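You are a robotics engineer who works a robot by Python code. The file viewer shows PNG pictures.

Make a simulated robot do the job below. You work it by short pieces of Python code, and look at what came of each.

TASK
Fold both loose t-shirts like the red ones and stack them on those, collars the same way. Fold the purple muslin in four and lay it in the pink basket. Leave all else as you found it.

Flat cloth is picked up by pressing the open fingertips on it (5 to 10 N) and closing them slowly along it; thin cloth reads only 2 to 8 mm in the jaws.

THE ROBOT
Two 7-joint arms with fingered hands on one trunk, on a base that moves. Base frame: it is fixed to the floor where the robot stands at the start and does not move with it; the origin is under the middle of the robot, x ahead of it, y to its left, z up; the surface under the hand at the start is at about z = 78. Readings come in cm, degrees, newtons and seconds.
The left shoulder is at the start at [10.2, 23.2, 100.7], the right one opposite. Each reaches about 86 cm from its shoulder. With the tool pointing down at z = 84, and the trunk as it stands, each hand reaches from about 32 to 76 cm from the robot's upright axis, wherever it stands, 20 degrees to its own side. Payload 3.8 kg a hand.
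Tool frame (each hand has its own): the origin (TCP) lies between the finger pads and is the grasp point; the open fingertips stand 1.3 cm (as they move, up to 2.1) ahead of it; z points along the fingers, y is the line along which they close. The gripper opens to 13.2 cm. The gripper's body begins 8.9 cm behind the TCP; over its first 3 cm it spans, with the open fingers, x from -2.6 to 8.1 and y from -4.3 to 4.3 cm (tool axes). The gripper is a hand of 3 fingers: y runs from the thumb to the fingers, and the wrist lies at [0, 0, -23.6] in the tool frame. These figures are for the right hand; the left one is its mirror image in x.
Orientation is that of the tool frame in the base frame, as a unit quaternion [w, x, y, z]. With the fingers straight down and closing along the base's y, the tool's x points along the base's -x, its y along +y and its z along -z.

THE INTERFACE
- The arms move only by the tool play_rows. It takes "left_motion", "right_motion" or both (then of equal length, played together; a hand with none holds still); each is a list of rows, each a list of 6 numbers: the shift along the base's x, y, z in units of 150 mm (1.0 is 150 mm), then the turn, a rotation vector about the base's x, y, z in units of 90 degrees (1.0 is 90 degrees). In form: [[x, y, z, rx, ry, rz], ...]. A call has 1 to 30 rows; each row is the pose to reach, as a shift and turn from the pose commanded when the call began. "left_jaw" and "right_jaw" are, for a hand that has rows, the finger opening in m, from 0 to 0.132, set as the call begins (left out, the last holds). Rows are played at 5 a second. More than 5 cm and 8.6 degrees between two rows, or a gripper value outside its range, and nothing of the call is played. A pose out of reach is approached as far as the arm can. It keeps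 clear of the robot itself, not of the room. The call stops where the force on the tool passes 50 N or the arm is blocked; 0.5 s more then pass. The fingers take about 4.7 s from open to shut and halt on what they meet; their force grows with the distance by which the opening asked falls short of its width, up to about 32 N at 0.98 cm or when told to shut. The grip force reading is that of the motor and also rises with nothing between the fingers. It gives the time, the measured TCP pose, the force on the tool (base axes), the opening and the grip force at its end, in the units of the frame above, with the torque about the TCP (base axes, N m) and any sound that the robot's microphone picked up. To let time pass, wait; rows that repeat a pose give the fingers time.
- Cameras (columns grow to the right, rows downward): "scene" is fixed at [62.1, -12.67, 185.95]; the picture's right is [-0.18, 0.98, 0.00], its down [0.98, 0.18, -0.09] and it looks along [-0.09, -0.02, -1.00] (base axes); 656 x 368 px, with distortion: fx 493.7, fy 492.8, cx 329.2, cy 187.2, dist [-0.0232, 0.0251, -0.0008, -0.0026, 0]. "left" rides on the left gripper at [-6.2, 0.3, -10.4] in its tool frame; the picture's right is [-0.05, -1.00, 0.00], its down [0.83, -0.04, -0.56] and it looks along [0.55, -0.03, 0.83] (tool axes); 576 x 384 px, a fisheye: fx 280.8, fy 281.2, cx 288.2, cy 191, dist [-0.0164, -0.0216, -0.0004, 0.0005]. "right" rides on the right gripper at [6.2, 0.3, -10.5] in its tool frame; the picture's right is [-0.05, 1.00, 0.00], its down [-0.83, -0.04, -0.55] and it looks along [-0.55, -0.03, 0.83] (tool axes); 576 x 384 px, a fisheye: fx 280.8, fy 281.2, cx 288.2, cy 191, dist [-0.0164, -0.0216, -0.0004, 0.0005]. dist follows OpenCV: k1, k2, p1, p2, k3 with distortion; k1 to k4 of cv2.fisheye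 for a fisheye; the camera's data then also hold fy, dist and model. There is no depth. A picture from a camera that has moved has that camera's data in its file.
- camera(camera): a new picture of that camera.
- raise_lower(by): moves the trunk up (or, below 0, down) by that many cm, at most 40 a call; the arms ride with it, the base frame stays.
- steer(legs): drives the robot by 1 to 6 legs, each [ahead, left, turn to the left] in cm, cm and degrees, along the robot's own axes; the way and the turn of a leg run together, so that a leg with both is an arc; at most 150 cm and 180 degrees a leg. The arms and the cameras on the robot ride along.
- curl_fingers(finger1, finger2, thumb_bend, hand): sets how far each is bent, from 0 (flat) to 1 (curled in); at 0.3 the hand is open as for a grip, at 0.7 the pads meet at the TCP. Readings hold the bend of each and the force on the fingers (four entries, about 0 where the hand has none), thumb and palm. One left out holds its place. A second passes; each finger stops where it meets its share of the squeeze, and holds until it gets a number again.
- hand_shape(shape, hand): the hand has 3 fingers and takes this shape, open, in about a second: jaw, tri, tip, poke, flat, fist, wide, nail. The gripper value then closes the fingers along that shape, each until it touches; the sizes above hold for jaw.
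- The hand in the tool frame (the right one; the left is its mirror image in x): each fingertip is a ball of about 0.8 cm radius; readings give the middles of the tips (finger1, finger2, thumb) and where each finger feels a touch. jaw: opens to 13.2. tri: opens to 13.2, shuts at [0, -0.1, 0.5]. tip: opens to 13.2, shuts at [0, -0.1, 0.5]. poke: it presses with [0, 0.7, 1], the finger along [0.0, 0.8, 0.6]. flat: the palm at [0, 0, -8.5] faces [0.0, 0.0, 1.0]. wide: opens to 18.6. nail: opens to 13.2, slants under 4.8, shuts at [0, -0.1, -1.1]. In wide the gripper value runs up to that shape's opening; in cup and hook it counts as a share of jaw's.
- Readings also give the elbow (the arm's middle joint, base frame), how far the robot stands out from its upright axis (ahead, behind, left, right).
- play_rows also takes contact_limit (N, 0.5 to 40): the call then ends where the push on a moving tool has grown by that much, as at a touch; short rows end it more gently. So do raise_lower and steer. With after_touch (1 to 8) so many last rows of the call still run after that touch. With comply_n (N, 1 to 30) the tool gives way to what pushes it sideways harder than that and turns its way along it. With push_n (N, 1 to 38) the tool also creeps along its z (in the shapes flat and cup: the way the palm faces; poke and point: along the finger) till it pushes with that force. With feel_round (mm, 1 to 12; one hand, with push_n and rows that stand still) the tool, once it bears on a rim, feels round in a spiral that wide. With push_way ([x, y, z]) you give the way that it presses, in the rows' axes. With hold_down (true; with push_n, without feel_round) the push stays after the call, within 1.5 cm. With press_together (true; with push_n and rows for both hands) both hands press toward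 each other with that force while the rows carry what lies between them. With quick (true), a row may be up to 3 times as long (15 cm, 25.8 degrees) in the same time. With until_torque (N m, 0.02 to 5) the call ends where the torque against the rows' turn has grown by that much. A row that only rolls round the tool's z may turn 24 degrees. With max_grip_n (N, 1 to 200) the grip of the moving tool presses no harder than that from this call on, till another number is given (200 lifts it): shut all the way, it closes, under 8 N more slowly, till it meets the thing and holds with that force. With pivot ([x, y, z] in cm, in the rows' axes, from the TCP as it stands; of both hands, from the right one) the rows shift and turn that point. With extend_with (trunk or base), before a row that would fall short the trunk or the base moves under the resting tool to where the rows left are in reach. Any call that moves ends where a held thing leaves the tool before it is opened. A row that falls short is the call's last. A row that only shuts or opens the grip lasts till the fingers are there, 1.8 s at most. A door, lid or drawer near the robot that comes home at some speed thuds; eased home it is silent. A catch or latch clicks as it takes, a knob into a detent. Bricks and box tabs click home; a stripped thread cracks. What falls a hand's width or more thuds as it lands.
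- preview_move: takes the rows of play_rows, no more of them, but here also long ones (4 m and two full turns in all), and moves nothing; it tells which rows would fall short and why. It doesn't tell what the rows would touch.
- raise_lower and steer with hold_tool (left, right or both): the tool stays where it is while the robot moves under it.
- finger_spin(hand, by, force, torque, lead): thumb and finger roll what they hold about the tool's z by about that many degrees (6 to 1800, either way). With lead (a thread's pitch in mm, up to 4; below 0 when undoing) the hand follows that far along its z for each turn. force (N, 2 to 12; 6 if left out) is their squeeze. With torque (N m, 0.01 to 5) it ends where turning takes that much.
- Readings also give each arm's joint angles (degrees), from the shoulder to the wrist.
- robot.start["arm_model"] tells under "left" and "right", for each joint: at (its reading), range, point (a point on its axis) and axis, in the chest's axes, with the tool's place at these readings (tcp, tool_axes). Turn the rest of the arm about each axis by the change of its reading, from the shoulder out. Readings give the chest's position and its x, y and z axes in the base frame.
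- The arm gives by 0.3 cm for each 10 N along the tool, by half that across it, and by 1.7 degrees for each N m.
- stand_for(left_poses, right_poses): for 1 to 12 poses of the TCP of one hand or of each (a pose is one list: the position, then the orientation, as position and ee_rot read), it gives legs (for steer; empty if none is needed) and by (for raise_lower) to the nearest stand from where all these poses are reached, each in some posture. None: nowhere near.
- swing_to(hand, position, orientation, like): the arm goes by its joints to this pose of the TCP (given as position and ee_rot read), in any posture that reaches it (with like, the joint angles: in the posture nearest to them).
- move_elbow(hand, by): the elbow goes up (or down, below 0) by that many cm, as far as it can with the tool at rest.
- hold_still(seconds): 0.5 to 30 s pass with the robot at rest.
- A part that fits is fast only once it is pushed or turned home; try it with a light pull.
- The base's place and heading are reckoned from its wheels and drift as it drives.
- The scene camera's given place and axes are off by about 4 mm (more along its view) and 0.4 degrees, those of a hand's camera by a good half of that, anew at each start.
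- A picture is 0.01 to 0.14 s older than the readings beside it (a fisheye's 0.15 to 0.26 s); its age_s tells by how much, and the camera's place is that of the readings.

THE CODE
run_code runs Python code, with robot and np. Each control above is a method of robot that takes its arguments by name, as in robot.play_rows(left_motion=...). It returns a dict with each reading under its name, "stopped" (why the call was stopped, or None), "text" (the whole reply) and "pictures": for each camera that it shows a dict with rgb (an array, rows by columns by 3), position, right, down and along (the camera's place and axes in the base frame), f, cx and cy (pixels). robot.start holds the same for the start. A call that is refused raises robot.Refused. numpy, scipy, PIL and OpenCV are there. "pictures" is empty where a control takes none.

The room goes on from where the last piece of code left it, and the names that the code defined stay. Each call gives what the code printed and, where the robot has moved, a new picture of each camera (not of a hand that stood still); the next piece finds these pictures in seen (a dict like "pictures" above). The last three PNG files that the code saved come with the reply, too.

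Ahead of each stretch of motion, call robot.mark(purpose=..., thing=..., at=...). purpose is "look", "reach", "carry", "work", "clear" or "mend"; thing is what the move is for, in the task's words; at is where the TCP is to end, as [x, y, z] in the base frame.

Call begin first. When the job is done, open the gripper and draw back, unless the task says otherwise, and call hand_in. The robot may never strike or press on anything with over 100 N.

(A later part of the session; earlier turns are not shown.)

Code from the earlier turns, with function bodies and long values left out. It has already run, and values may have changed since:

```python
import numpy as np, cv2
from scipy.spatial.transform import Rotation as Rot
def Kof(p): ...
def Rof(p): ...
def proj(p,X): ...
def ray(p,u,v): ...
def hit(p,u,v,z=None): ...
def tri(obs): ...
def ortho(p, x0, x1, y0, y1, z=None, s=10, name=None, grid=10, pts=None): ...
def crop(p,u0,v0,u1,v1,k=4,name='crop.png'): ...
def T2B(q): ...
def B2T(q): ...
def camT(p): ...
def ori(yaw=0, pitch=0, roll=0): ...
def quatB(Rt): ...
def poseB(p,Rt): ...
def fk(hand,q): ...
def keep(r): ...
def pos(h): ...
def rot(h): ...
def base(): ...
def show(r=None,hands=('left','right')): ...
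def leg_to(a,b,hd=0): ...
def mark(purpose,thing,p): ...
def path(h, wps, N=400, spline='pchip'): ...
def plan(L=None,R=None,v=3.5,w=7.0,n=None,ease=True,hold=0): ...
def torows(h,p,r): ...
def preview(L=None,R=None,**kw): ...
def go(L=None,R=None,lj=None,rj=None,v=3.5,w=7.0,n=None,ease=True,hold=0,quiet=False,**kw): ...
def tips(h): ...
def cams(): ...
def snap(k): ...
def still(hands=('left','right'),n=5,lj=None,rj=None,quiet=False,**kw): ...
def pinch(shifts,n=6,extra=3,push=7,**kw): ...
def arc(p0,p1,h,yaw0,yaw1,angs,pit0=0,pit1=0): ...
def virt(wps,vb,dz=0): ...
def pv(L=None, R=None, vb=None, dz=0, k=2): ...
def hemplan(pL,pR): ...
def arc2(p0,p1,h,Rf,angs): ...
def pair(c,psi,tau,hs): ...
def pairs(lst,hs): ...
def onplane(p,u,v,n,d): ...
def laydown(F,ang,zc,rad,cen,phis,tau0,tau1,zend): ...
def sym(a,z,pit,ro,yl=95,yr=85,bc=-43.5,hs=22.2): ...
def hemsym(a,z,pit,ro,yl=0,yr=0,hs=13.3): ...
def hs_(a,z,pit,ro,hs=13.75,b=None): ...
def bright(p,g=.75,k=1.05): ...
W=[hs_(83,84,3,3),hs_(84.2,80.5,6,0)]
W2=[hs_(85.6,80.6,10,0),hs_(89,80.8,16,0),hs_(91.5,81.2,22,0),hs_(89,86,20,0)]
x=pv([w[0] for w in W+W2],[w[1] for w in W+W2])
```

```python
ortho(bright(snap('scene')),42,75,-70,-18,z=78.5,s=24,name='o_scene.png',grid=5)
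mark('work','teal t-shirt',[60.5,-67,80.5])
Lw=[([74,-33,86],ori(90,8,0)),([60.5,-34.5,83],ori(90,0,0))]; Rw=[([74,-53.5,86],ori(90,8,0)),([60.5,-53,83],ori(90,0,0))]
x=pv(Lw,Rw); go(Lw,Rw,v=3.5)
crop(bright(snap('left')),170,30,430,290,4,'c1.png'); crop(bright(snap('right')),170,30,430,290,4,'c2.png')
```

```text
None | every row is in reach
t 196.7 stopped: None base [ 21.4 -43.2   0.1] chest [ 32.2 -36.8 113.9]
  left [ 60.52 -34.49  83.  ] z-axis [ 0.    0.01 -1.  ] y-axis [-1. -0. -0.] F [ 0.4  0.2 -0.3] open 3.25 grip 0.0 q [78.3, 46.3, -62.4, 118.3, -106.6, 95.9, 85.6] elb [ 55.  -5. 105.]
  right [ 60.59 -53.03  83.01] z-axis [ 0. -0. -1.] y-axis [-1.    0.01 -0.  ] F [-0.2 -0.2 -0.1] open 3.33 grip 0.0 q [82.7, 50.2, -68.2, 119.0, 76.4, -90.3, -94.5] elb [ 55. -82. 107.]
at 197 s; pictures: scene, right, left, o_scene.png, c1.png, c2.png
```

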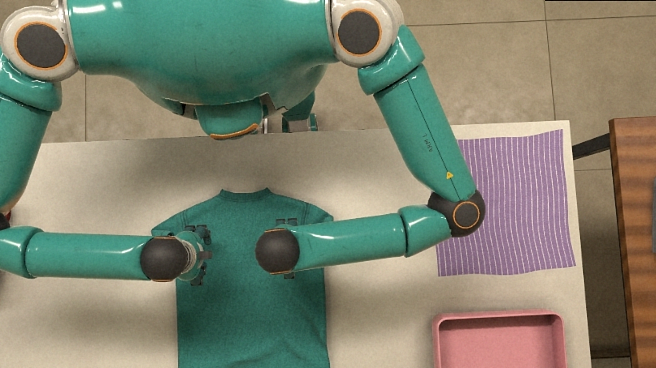

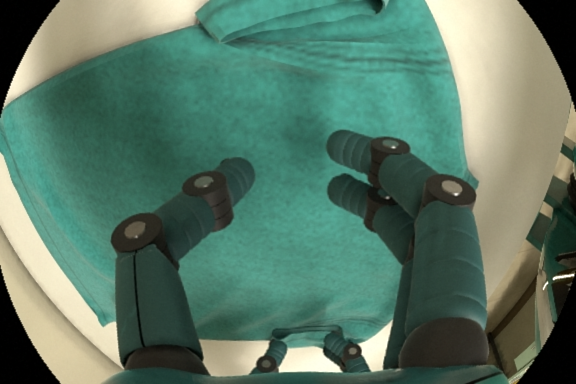

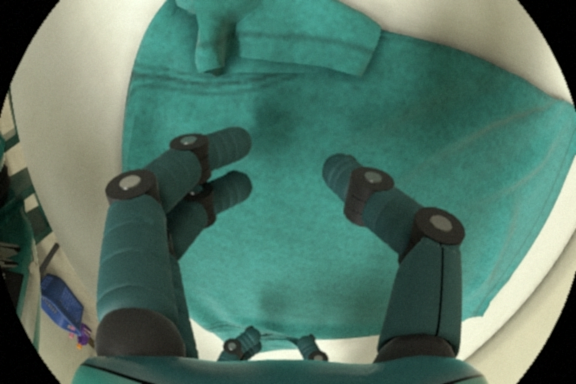

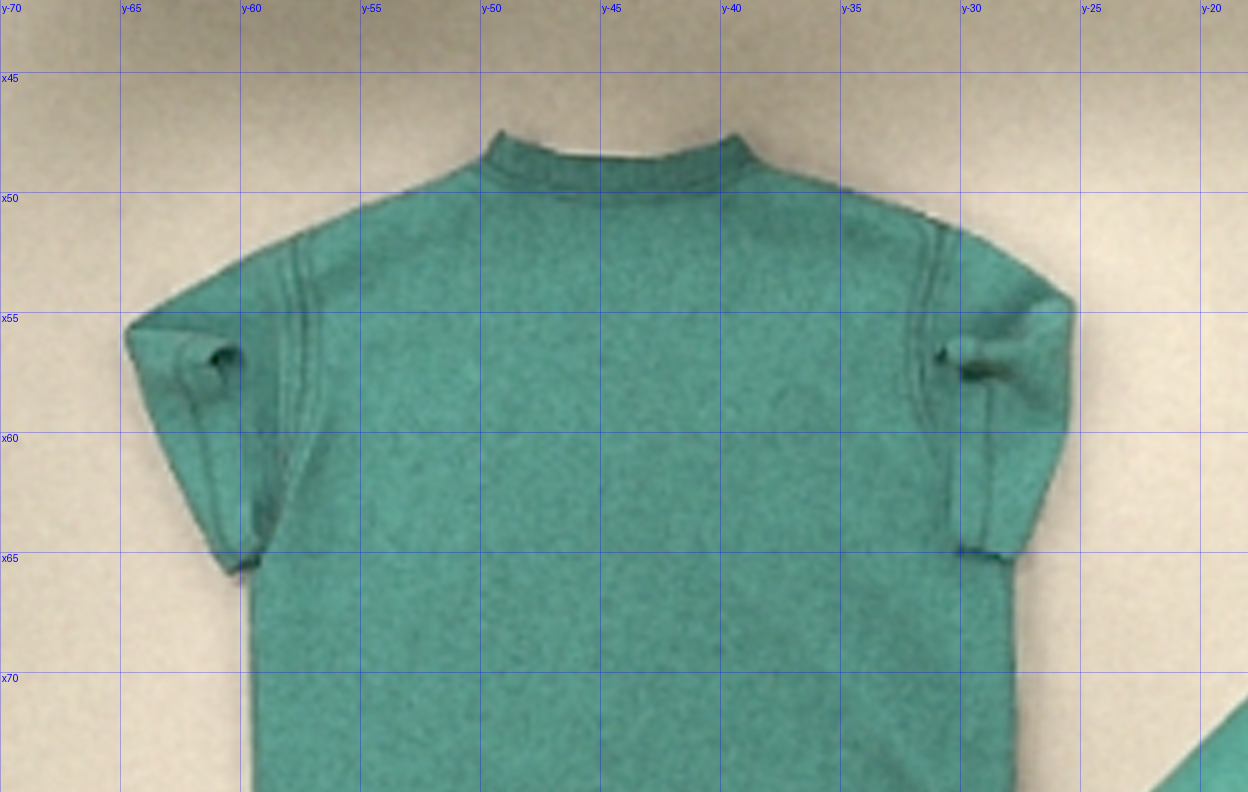

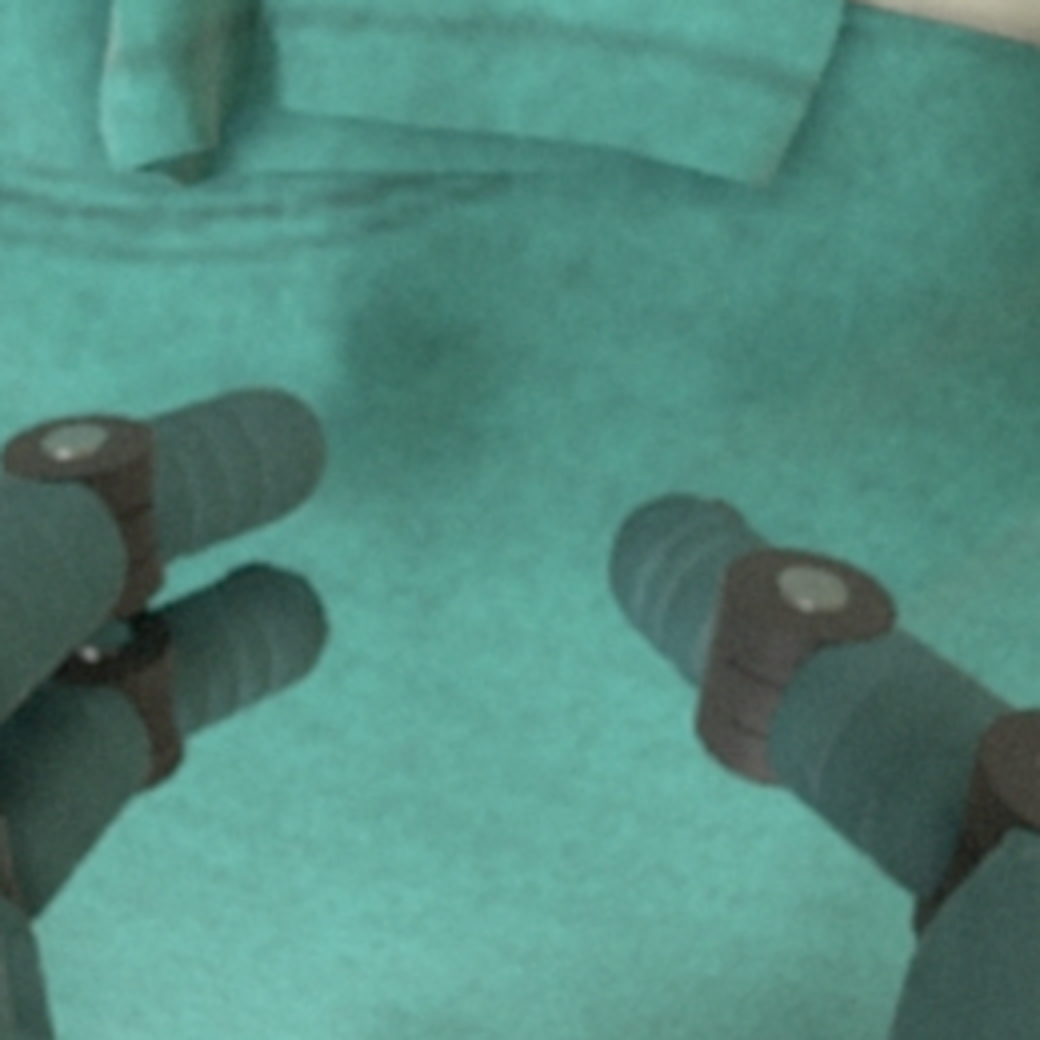

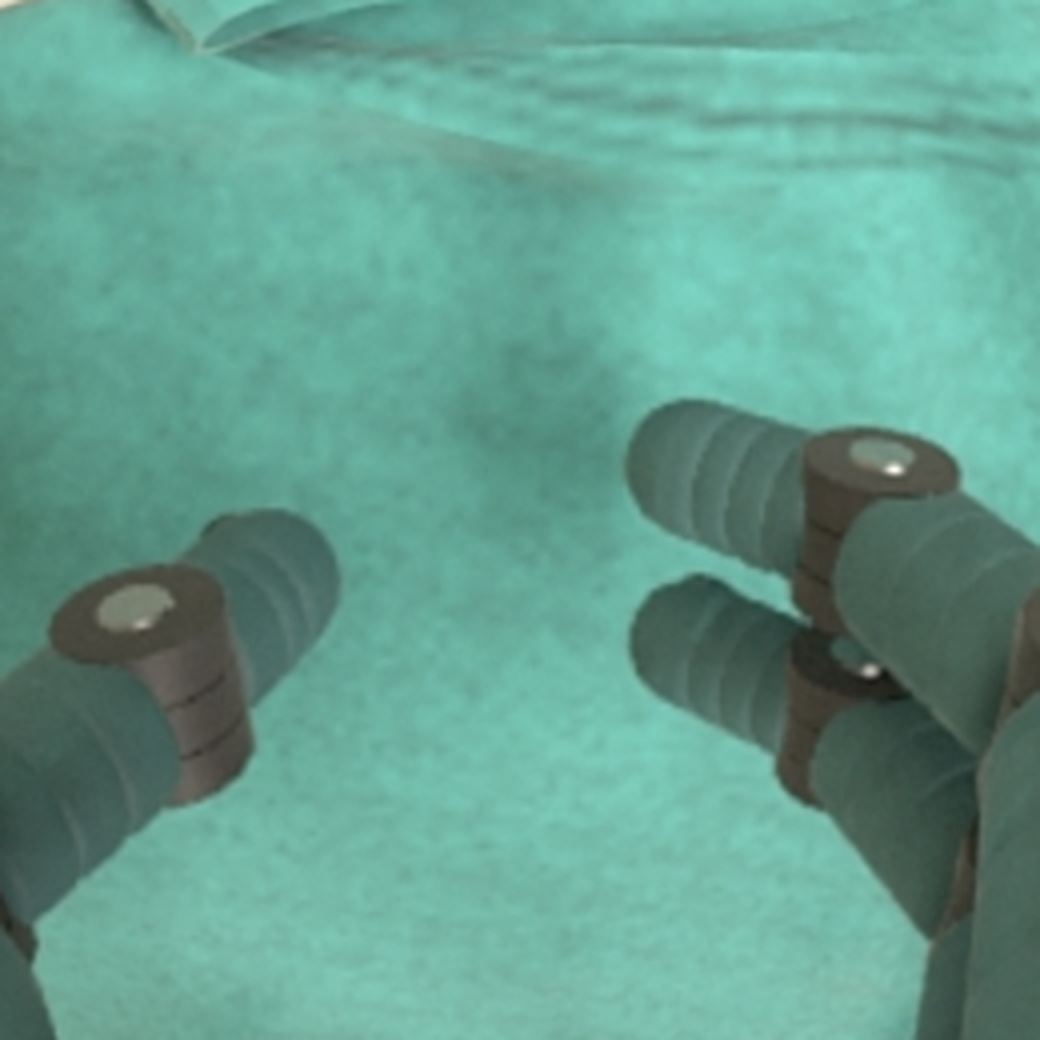

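```python
Lw=[([59.2,-33.5,79.75],None),([59.2,-27,79.75],None),([58.6,-19.5,79.8],None),([58.6,-18.5,84],None)]
Rw=[([59.4,-55,79.9],None),([59.4,-61.5,79.9],None),([58.8,-69,79.95],None),([58.8,-70,84],None)]
x=pv(Lw,Rw); go(Lw,Rw,v=1.6)
ortho(bright(snap('scene')),42,90,-75,-12,z=78.3,s=20,name='o_scene.png',grid=5)
```

```text
None | every row is in reach
t 200.6 stopped: None base [ 21.4 -43.2   0.1] chest [ 32.3 -36.8 113.9]
  left [ 58.65 -18.49  84.  ] z-axis [ 0.    0.01 -1.  ] y-axis [-1. -0. -0.] F [ 0.2 -0.  -0.5] open 3.25 grip 0.0 q [66.2, 76.5, -55.0, 129.7, -100.6, 86.0, 68.4] elb [ 45.   8. 110.]
  right [ 58.76 -69.97  83.95] z-axis [-0. -0. -1.] y-axis [-1.    0.01  0.  ] F [-0.4 -0.2 -0.2] open 3.33 grip 0.1 q [72.0, 82.1, -63.5, 128.7, 82.0, -79.4, -115.1] elb [ 44. -95. 114.]
at 201 s; pictures: scene, right, left, o_scene.png
```

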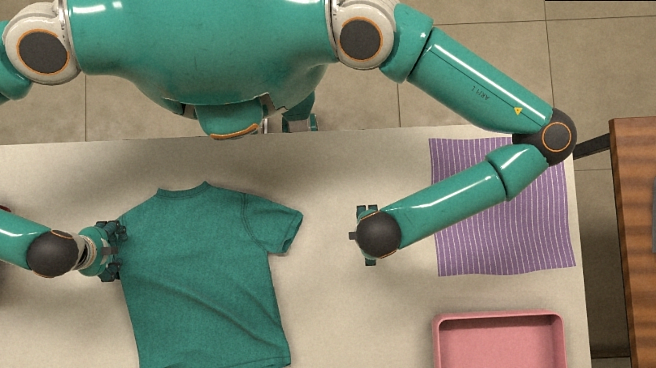

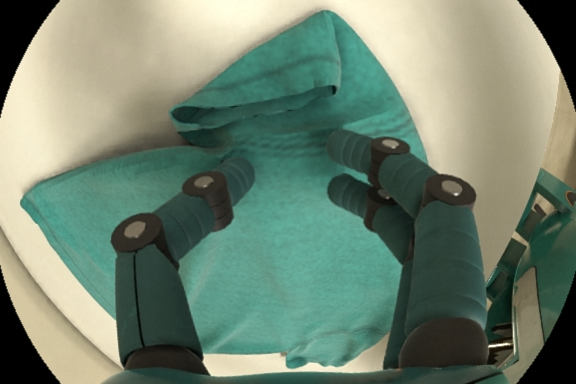

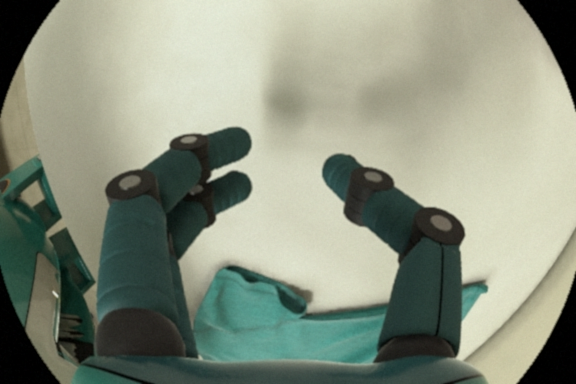

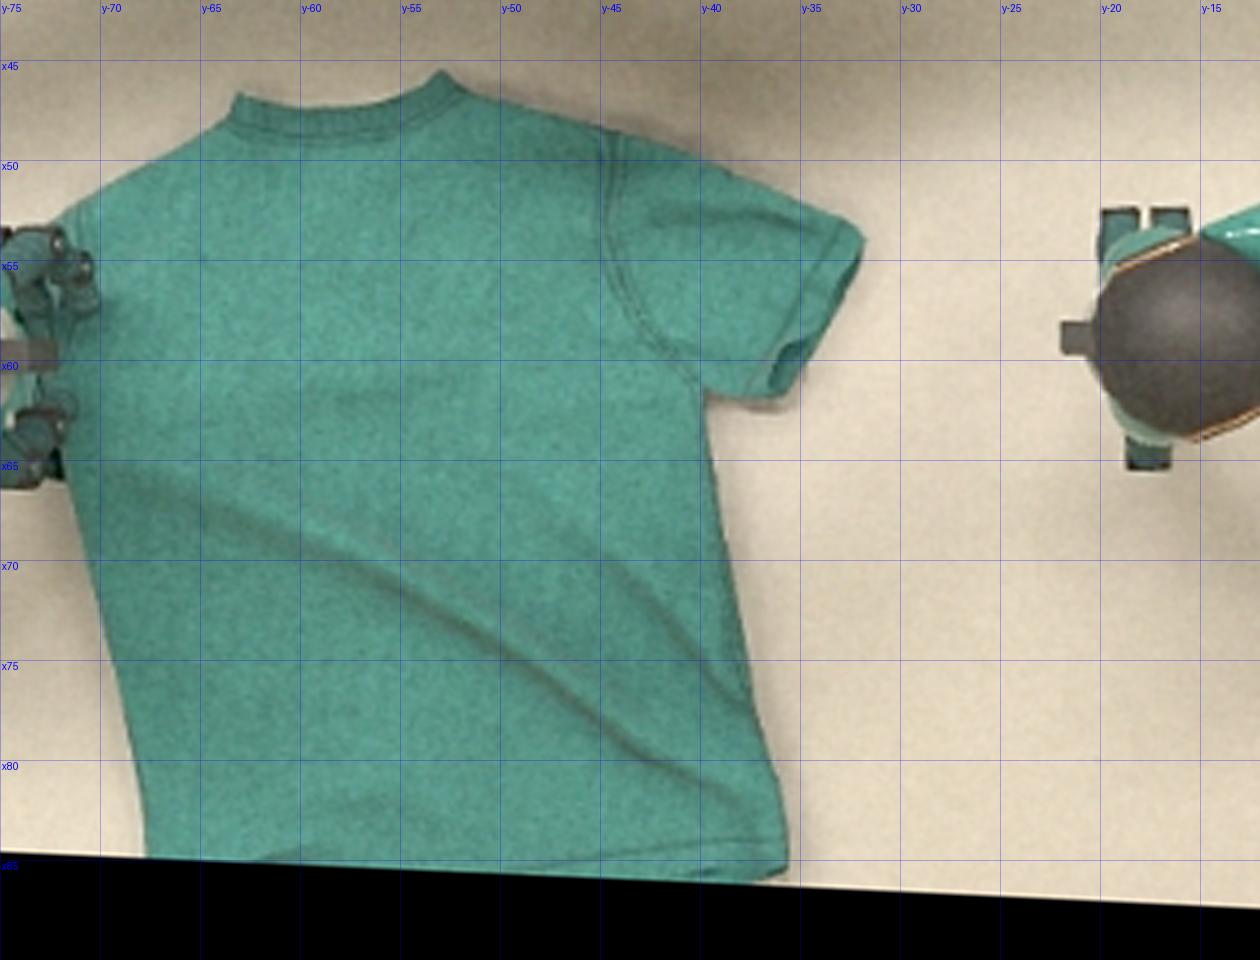

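```python
SF={'N':np.array([45.5,-57.6]),'ang':9.0}
def sp(s,t,z):
    an=np.radians(SF['ang']); return [SF['N'][0]+s*np.cos(an)-t*np.sin(an),SF['N'][1]+s*np.sin(an)+t*np.cos(an),z]
def so(yaw=0,pit=0,ro=0): return Rot.from_euler('z',SF['ang'],degrees=True).as_matrix()@ori(yaw,pit,ro)
for vb in([24,-60,9],[23.5,-59,7],[23,-61,9]):
    pv(L=[(sp(30,20,86),so(40)),(sp(40,14.2,79.2),so(0)),(sp(40,9,83),so(0,0,10)),(sp(40,5,80.4),so(0,0,20)),(sp(40,-1,81),so(0,0,0))],
       R=[(sp(14,0,86),so(30)),(sp(13.6,21.5,79.2),so(-30)),(sp(14,9,88),so(0,0,10)),(sp(14,-2,80.6),so(30,0,20)),(sp(14,-8,81),so(30,0,0))],vb=vb)
    pv(R=[(sp(30,-12,86),so(10)),(sp(40,-14.2,79.2),so(0)),(sp(40,-9,83),so(0,0,-10)),(sp(40,-5,80.4),so(0,0,-20)),(sp(40,1,81),so(0,0,0))],
       L=[(sp(20,5,86),so(10)),(sp(13.6,-21.5,79.2),so(30)),(sp(14,-9,88),so(0,0,-10)),(sp(14,2,80.6),so(-30,0,-20)),(sp(14,8,81),so(-30,0,0))],vb=vb)
```

```text
[24, -60, 9] | left hand would fall short: row 8, 9 (row 8: the arm is stretched; short by 0.7 cm and 1.0 degrees; another posture of the arm reaches the last pose; with extend_with the robot looks for a place from which the rows are in reach)
[24, -60, 9] | left hand would fall short: row 4 (row 4: the arm would meet the other arm; short by 0.4 cm and 0.0 degrees; another posture of the arm reaches the last pose; with extend_with the robot looks for a place from which the rows are in reach)
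[23.5, -59, 7] | left hand would fall short: row 8, 9 (row 8: the arm is stretched; short by 0.6 cm and 1.0 degrees; another posture of the arm reaches the last pose; with extend_with the robot looks for a place from which the rows are in reach)
[23.5, -59, 7] | left hand would fall short: row 4 (row 4: the arm would meet the other arm; short by 2.4 cm and 2.0 degrees; another posture of the arm reaches the last pose; with extend_with the robot looks for a place from which the rows are in reach) right hand would fall short: row 8 (row 8: the arm is stretched; short by 0.6 cm and 1.0 degrees; another posture of the arm reaches the last pose; with extend_with the robot looks for a place from which the rows are in reach)
[23, -61, 9] | left hand would fall short: row 8, 9, 10 (row 8: the arm is stretched; short by 1.3 cm and 3.0 degrees; another posture of the arm reaches the last pose; with extend_with the robot looks for a place from which the rows are in reach)
[23, -61, 9] | left hand would fall short: row 4 (row 4: the arm would meet the other arm; short by 1.8 cm and 1.0 degrees; another posture of the arm reaches the last pose; with extend_with the robot looks for a place from which the rows are in reach) right hand would fall short: row 8, 9 (row 8: the arm is stretched; short by 1.2 cm and 3.0 degrees; another posture of the arm reaches the last pose; with extend_with the robot looks for a place from which the rows are in reach)
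at 201 s; pictures: scene
```

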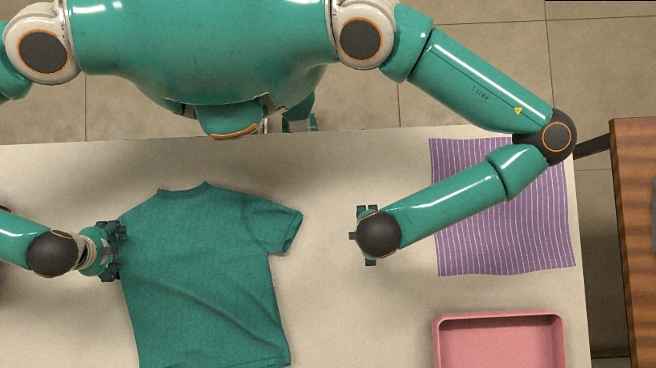

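```python
mark('reach','teal t-shirt',sp(13.6,21.5,79.3))
# right hand rises over the shirt first so that it rides clear
go(R=[([59,-62,88],ori(70))],L=[([64,-17,86],ori(70))],v=3.5,quiet=True)
r=keep(robot.steer(legs=[leg_to(24,-60,9)])); show()
Lw=[(sp(34,18,86),so(25)),(sp(40,14.2,82.3),so(0))]; Rw=[(sp(12,12,87),so(0)),(sp(13.6,21.5,82.8),so(-30))]
x=pv(Lw,Rw)
if 'fall short' not in x['text']:
    go(Lw,Rw,v=3.5)
    ortho(bright(snap('scene')),42,90,-85,-22,z=78.3,s=20,name='o_scene.png',grid=5)
    ortho(snap('left'),68,96,-52,-24,z=78.2,s=28,name='o_left.png',grid=5,pts=tips('left'))
    ortho(snap('right'),42,70,-52,-24,z=78.5,s=28,name='o_right.png',grid=5,pts=tips('right'))
```

```text
t 204.5 stopped: None base [ 24.1 -59.9   8.9] chest [ 38.4 -52.5 113.9]
  left [ 62.04 -27.7   86.01] z-axis [-0.01  0.   -1.  ] y-axis [-0.98  0.19  0.01] F [ 0.5 -0.  -0.6] open 3.25 grip 0.1 q [71.7, 75.4, -55.5, 118.3, -95.7, 87.2, 39.4] elb [ 41.  -7. 112.]
  right [ 64.02 -72.92  88.  ] z-axis [ 0. -0. -1.] y-axis [-0.98  0.19 -0.  ] F [ 0.1 -0.3 -0.3] open 3.33 grip 0.2 q [82.2, 69.9, -63.2, 129.6, 85.4, -88.3, -82.6] elb [  59. -102.  113.]
None | every row is in reach
t 208.5 stopped: None base [ 24.1 -59.9   8.9] chest [ 38.5 -52.5 113.9]
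  left [ 82.76 -37.34  82.27] z-axis [-0. -0. -1.] y-axis [-0.15  0.99 -0.  ] F [ 0.1 -0.  -0.1] open 3.25 grip 0.1 q [90.5, 36.3, -65.6, 59.4, -100.9, 86.5, -48.7] elb [ 56. -24. 108.]
  right [ 55.58 -34.24  82.84] z-axis [-0.   -0.01 -1.  ] y-axis [ 0.36  0.93 -0.01] F [-0.2 -0.4 -0.2] open 3.33 grip 0.0 q [97.2, -3.0, -70.0, 72.4, 72.2, -92.8, 32.7] elb [ 59. -64. 106.]
at 208 s; pictures: scene, right, left, o_scene.png, o_left.png, o_right.png
```

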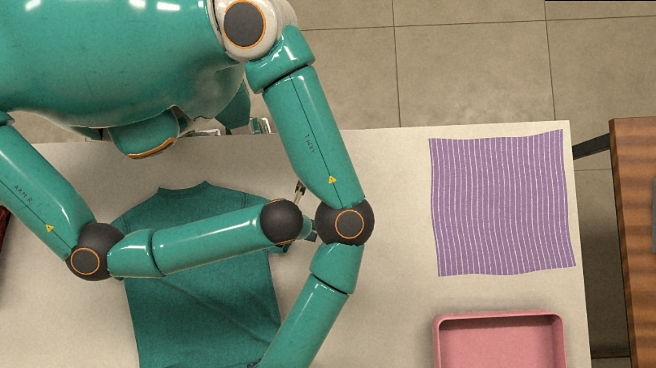

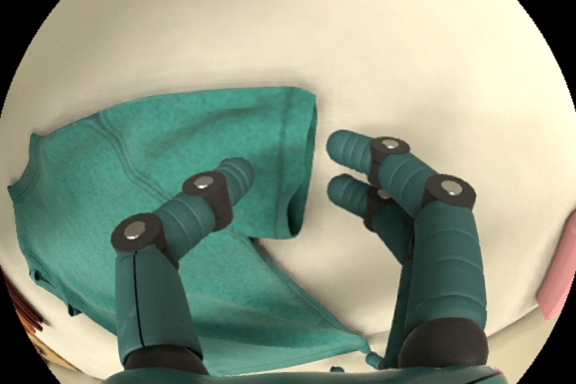

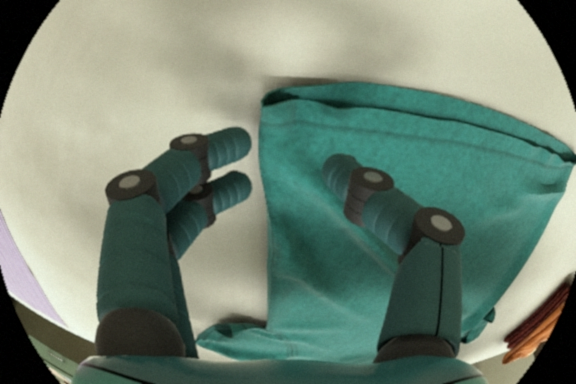

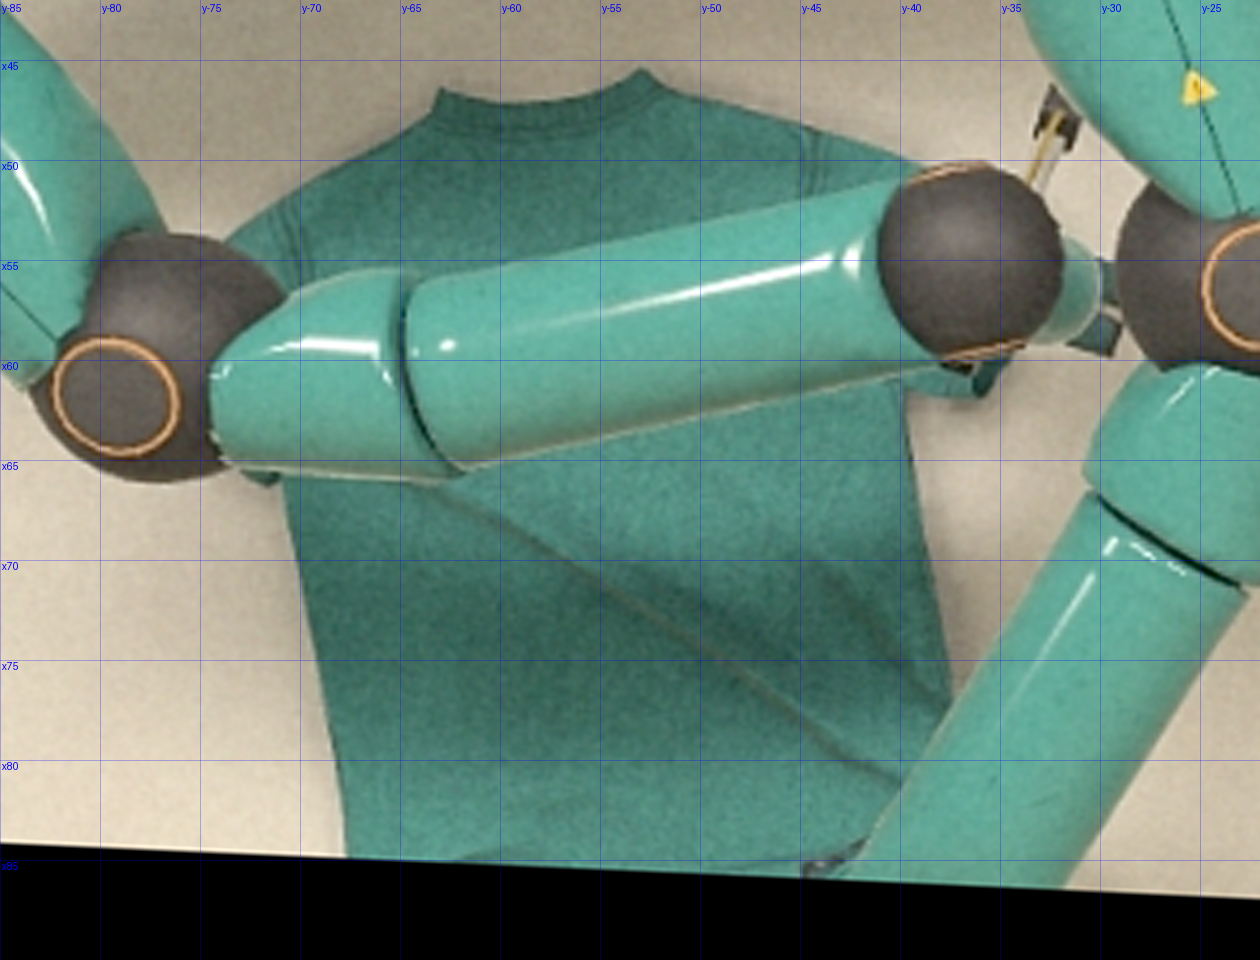

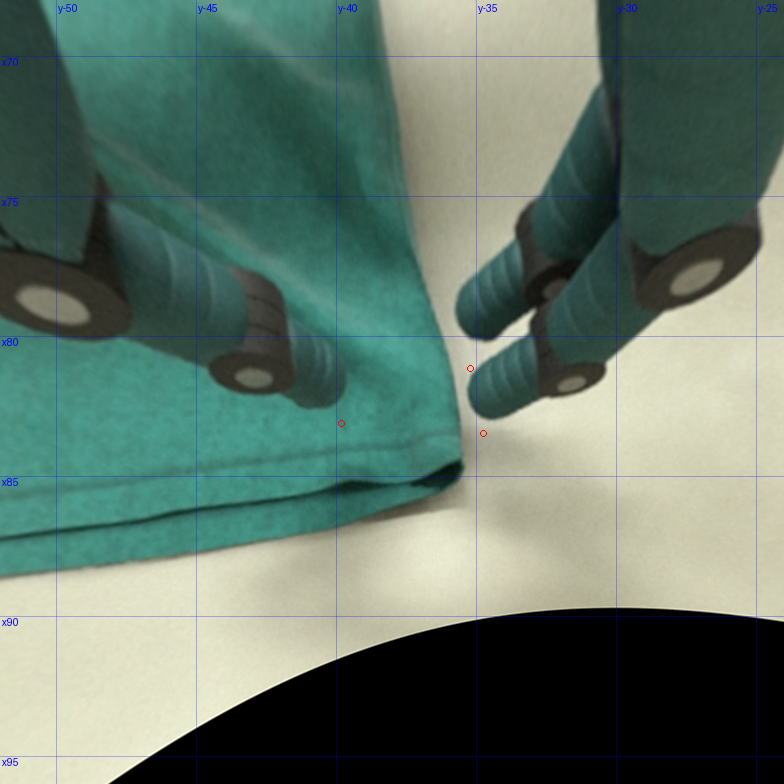

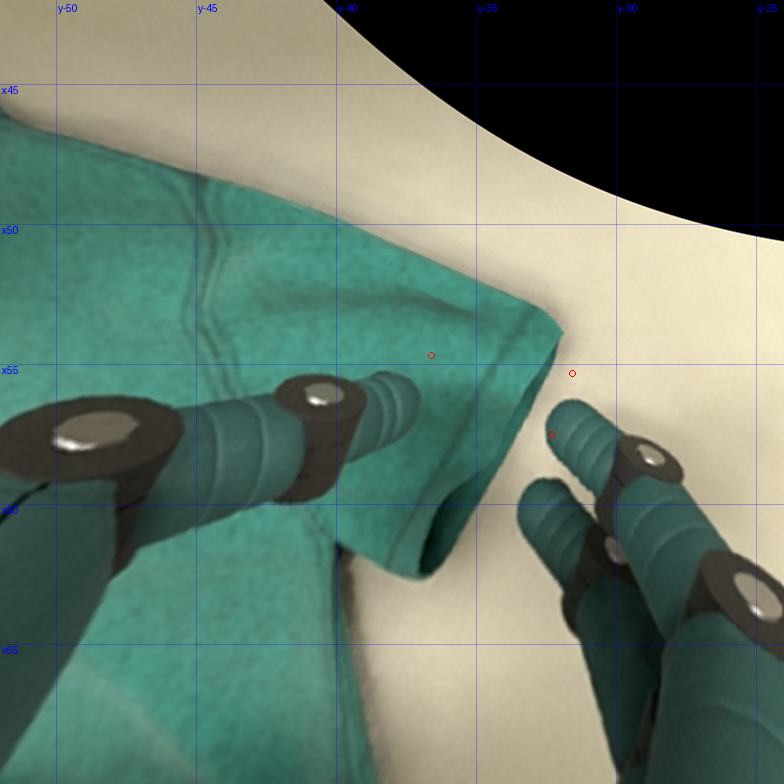

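```python
SF['N']=np.array([45.8,-58.1]); SF['ang']=9.3
def st(p):
    an=np.radians(SF['ang']); d=np.array(p[:2])-SF['N']; return np.array([d[0]*np.cos(an)+d[1]*np.sin(an),-d[0]*np.sin(an)+d[1]*np.cos(an)])
go(L=[([82.7,-37.55,80.0],None)],R=[([55.7,-35.0,80.0],ori(-24))],n=3,quiet=True)
still(n=6,push_n=7)
mark('work','teal t-shirt',sp(14,-1,80.6))
r=pinch({'left':-1.5*rot('left')[:,1]*[1,1,0],'right':-1.5*rot('right')[:,1]*[1,1,0]},n=5,extra=3)
print(st(pos('left')),st(pos('right')))
```

```text
t 211.3 stopped: None base [ 24.1 -59.9   8.9] chest [ 38.4 -52.6 113.9]
  left [ 82.7  -37.55  79.12] z-axis [-0. -0. -1.] y-axis [-0.16  0.99 -0.  ] F [-0.6  0.6  8.6] open 3.33 grip 0.2 q [88.4, 34.3, -66.6, 56.7, -102.1, 83.3, -49.7] elb [ 56. -25. 107.]
  right [ 55.61 -35.06  79.44] z-axis [ 0. -0. -1.] y-axis [ 0.41  0.91 -0.  ] F [ 0.9 -1.2  8.9] open 3.25 grip 0.0 q [93.4, -2.6, -72.5, 72.6, 69.2, -90.4, 35.2] elb [ 59. -65. 104.]
t 213.4 stopped: None base [ 24.1 -59.9   8.9] chest [ 38.4 -52.5 113.9]
  left [ 83.02 -39.15  79.15] z-axis [-0.   -0.01 -1.  ] y-axis [-0.15  0.99 -0.01] F [-0.1 -1.   5.4] open 0.0 grip 32.1 q [89.2, 32.3, -66.8, 55.4, -102.3, 83.3, -48.9] elb [ 56. -26. 107.]
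  right [ 55.04 -36.3   79.42] z-axis [ 0.  0. -1.] y-axis [0.41 0.91 0.  ] F [-0.5  0.2  5.8] open 0.0 grip 32.1 q [92.2, -0.3, -72.8, 77.8, 68.6, -90.9, 37.8] elb [ 59. -66. 104.]
left [[-1.26, 0.43, 0.64], [1.21, 0.53, 0.63], [0.04, -0.84, 0.38]] [0.0, 0.0, 0.0, 0.0, 0.0, 0.0]
right [[1.22, 0.45, 0.49], [-1.12, 0.52, 0.46], [0.03, -0.75, 0.29]] [0.1, 0.0, 0.0, 0.0, 0.0, 0.0]
[39.79130466 12.68376275] [12.64527908 20.02040336]
at 214 s; pictures: scene, right, left
```

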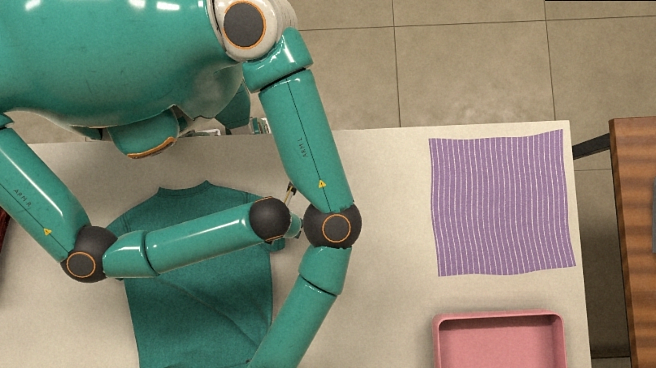

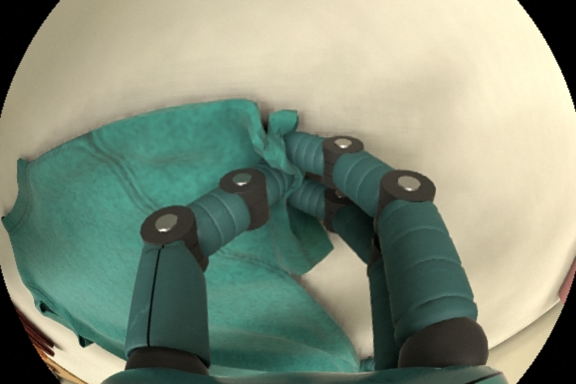

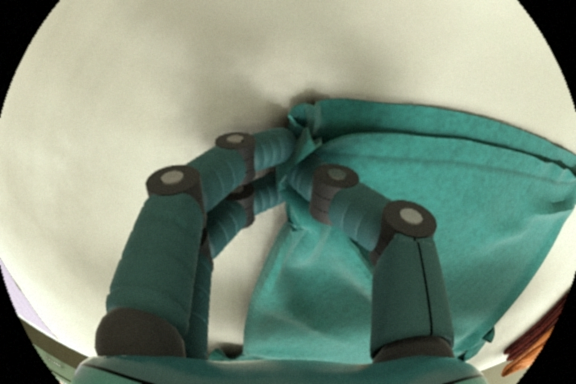

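```python
pl,pr=pos('left'),pos('right')
an=[20,40,60,80,100,120,140,160,180]
La=arc2(pl,sp(39.8,5.8,80.4),3.2,lambda s:so(0,9*s,20*s),an)
Ra=arc2(pr,sp(12.8,0.2,80.6),8.0,lambda s:so(-33+60*s,0,20*s),an)
x=pv(La,Ra,k=2)
if 'fall short' not in x['text']:
    go(La,Ra,v=2.2)
    ortho(bright(snap('scene')),42,90,-85,-22,z=78.3,s=20,name='o_scene.png',grid=5,pts=[sp(s,t,0) for s in(3,20,35) for t in(-9,0,9)])
```

```text
None | every row is in reach
t 217.2 stopped: None base [ 24.1 -59.9   8.9] chest [ 38.4 -52.5 113.9]
  left [ 84.03 -45.81  80.1 ] z-axis [ 0.1   0.37 -0.93] y-axis [-0.16  0.92  0.35] F [0.8 0.3 0.5] open 0.0 grip 32.3 q [97.9, 14.2, -78.9, 45.3, -114.3, 89.4, -37.0] elb [ 58. -37. 108.]
  right [ 58.42 -55.93  80.33] z-axis [-0.05  0.33 -0.94] y-axis [-0.58  0.76  0.3 ] F [0.2 0.1 1. ] open 0.0 grip 32.5 q [73.5, 46.8, -67.5, 124.5, 67.2, -72.8, -27.1] elb [ 62. -94. 102.]
at 217 s; pictures: scene, right, left, o_scene.png
```

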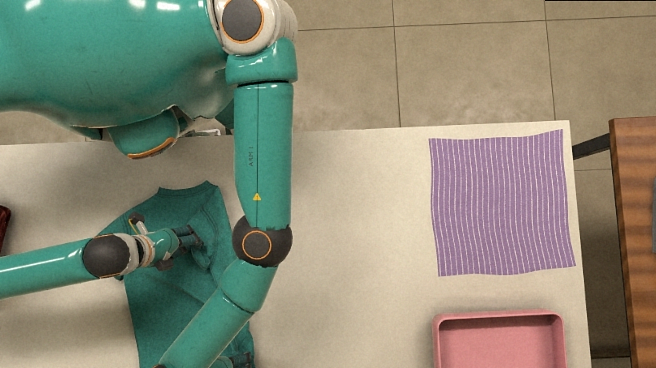

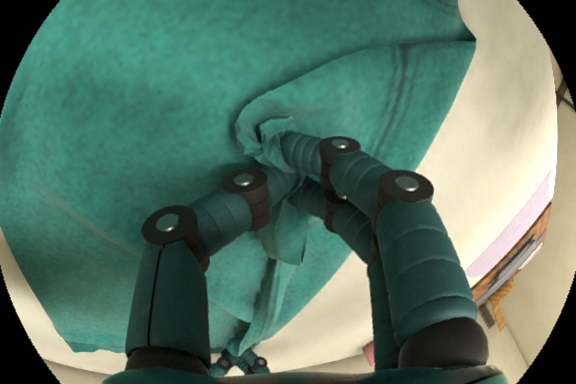

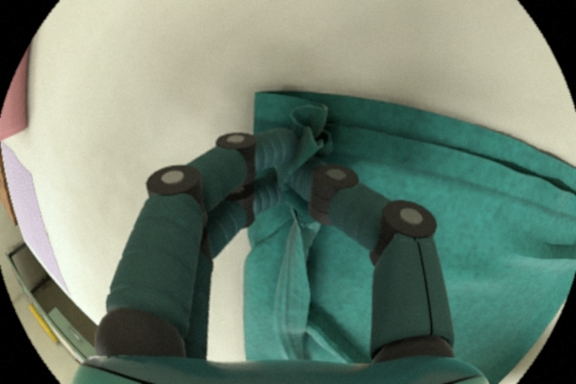

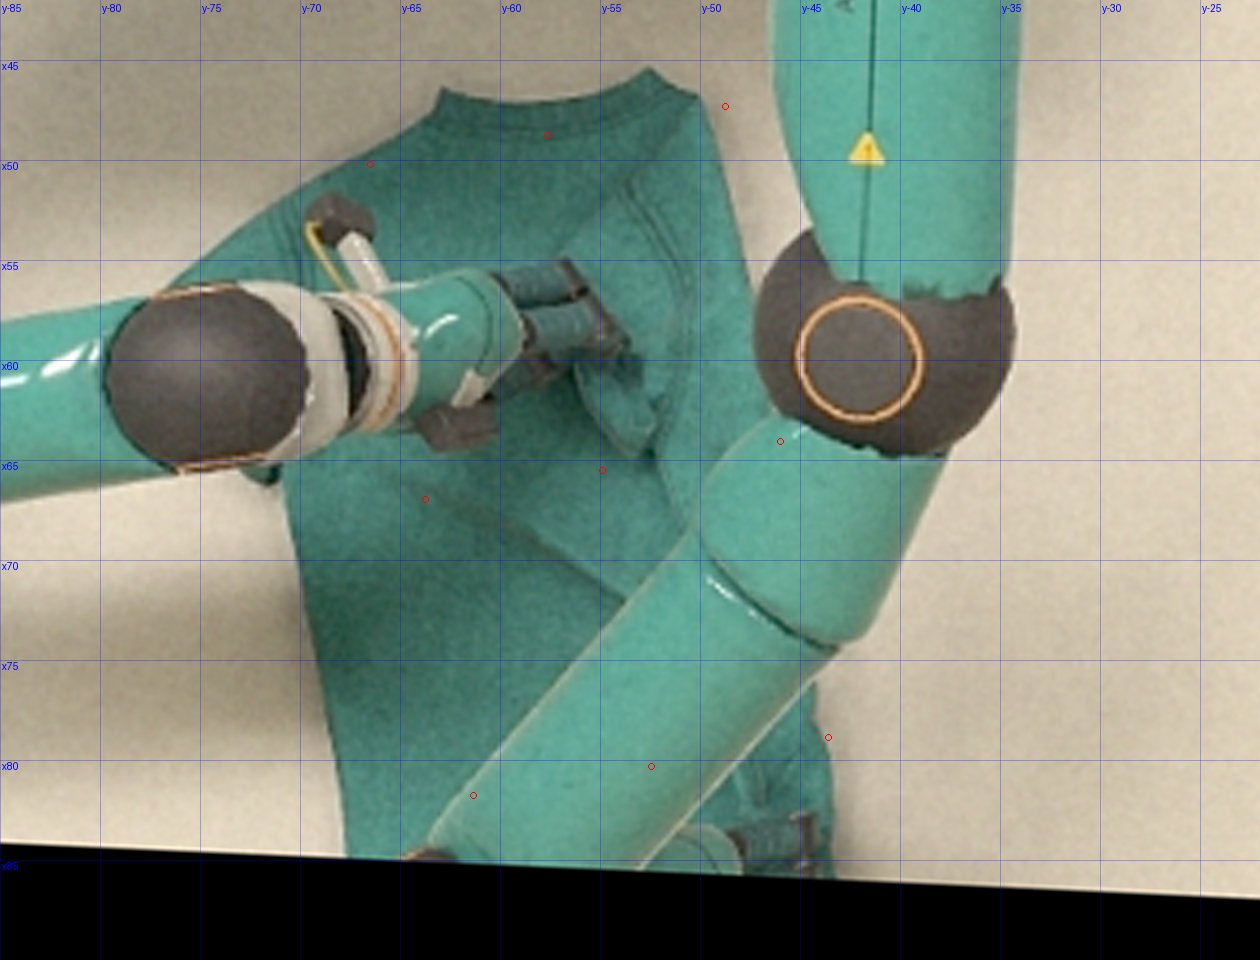

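```python
mark('clear','teal t-shirt',sp(14,-7,85))
go(L=[(sp(39.8,5.2,80.3),so(0,7,6))],R=[(sp(13.1,-0.4,80.5),so(27,0,6))],lj=3.2,rj=3.2,n=4,ease=False,quiet=True)
Lw=[(sp(39.8,2.3,80.2),so(0,6,-2)),(sp(39.8,-0.3,80.7),so(0,6,-2)),(sp(37,0,85),so(0,6,0))]
Rw=[(sp(14.3,-3.5,80.4),so(27,0,-2)),(sp(15.3,-6.3,80.9),so(25,0,-2)),(sp(19,-10,86),so(15,0,0))]
x=pv(Lw,Rw); go(Lw,Rw,v=1.8)
ortho(bright(snap('scene')),42,90,-85,-22,z=78.3,s=20,name='o_scene.png',grid=5,pts=[sp(s,t,0) for s in(3,20,35) for t in(-9,0,9)])
```

```text
None | every row is in reach
t 221.2 stopped: None base [ 24.1 -59.9   8.9] chest [ 38.4 -52.5 113.9]
  left [ 82.34 -52.13  85.03] z-axis [ 0.1   0.01 -0.99] y-axis [-0.16  0.99 -0.01] F [ 0.4  0.6 -0.6] open 3.29 grip 0.0 q [97.1, 23.6, -68.5, 62.6, -105.1, 85.5, -30.9] elb [ 58. -32. 110.]
  right [ 66.24 -64.85  86.11] z-axis [-0. -0. -1.] y-axis [-0.41  0.91  0.  ] F [-0.3 -0.   0.1] open 3.22 grip 0.1 q [84.9, 53.3, -65.1, 117.4, 81.2, -91.5, -24.1] elb [ 63. -95. 109.]
at 221 s; pictures: scene, right, left, o_scene.png
```

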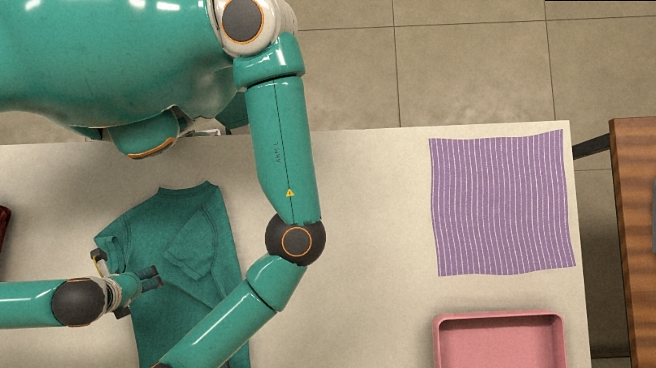

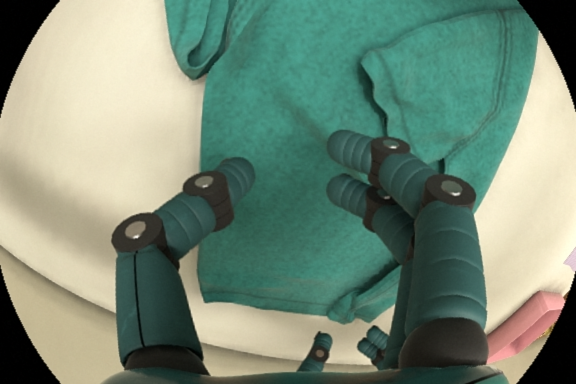

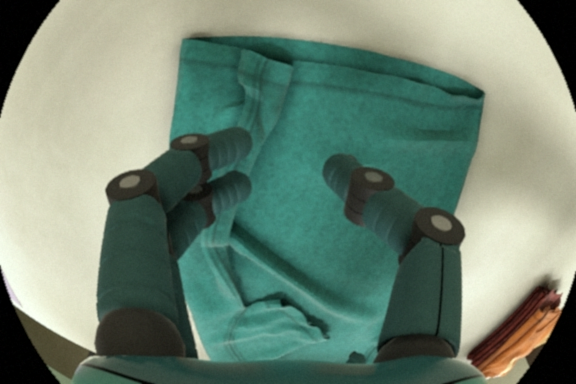

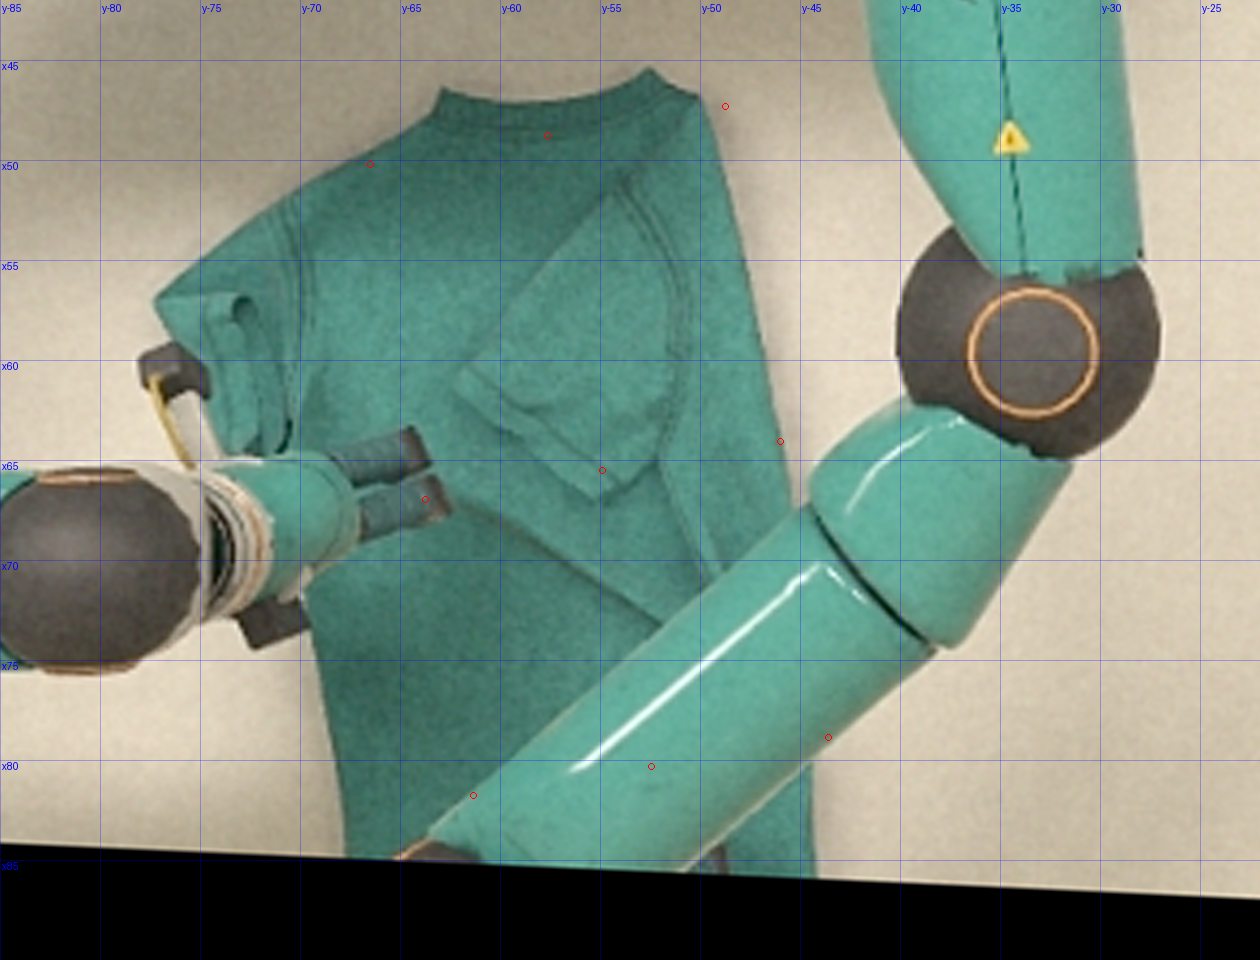

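```python
C_=cams()
hc=hit(C_['left'],483,93,78.4); he=hit(C_['left'],463,185,78.4); print(hc.round(1),st(hc).round(1),st(he).round(1),'left fold at hem',st(hit(C_['left'],183,39,78.6)).round(1))
print('cuff top',st([57.2,-73.2]).round(1),'cuff low',tri([(C_['right'],196,78),(C_['scene'],*proj(C_['scene'],[64.7,-72.6,78.3])[0])]).round(1))
mark('reach','teal t-shirt',sp(10,-16.5,80.3))
Lw=[(sp(30,6,87),so(0,3)),(sp(18,0,88),so(0)),(sp(11,-9,87),so(0)),(sp(9.8,-16.3,84),so(0))]
Rw=[(sp(27,-15,87),so(8)),(sp(36,-16,85.5),so(2)),(sp(39.5,-14.6,83.5),so(0)),(sp(40,-14.2,82.3),so(0))]
x=pv(Lw,Rw)
if 'fall short' not in x['text']:
    go(Lw,Rw,v=3.5)
    crop(bright(snap('left')),150,20,430,300,4,'c1.png')
    ortho(snap('left'),48,72,-85,-61,z=79.5,s=32,name='o_left.png',grid=5,pts=tips('left'))
    ortho(snap('right'),72,98,-78,-52,z=78.3,s=28,name='o_right.png',grid=5,pts=tips('right'))
```

```text
[ 89.4 -65.7  78.4] [ 41.8 -14.6] [ 34.  -14.7] left fold at hem [43.3  6.8]
cuff top [  8.8 -16.7] cuff low [ 64.3 -70.5  83.1]
None | every row is in reach
t 224.6 stopped: None base [ 24.1 -59.9   8.9] chest [ 38.4 -52.5 113.9]
  left [ 58.06 -72.69  84.  ] z-axis [ 0.    0.01 -1.  ] y-axis [-0.16  0.99  0.01] F [ 0.4  0.3 -0.9] open 3.29 grip 0.1 q [97.6, 2.6, -72.6, 86.7, -104.8, 93.5, 13.2] elb [ 57. -43. 107.]
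  right [ 87.52 -65.61  82.28] z-axis [-0.01  0.   -1.  ] y-axis [-0.16  0.99  0.01] F [ 0.1 -0.   0. ] open 3.22 grip 0.1 q [90.5, 37.5, -66.2, 58.2, 80.3, -85.8, -52.0] elb [ 65. -86. 109.]
at 225 s; pictures: scene, right, left, c1.png, o_left.png, o_right.png
```

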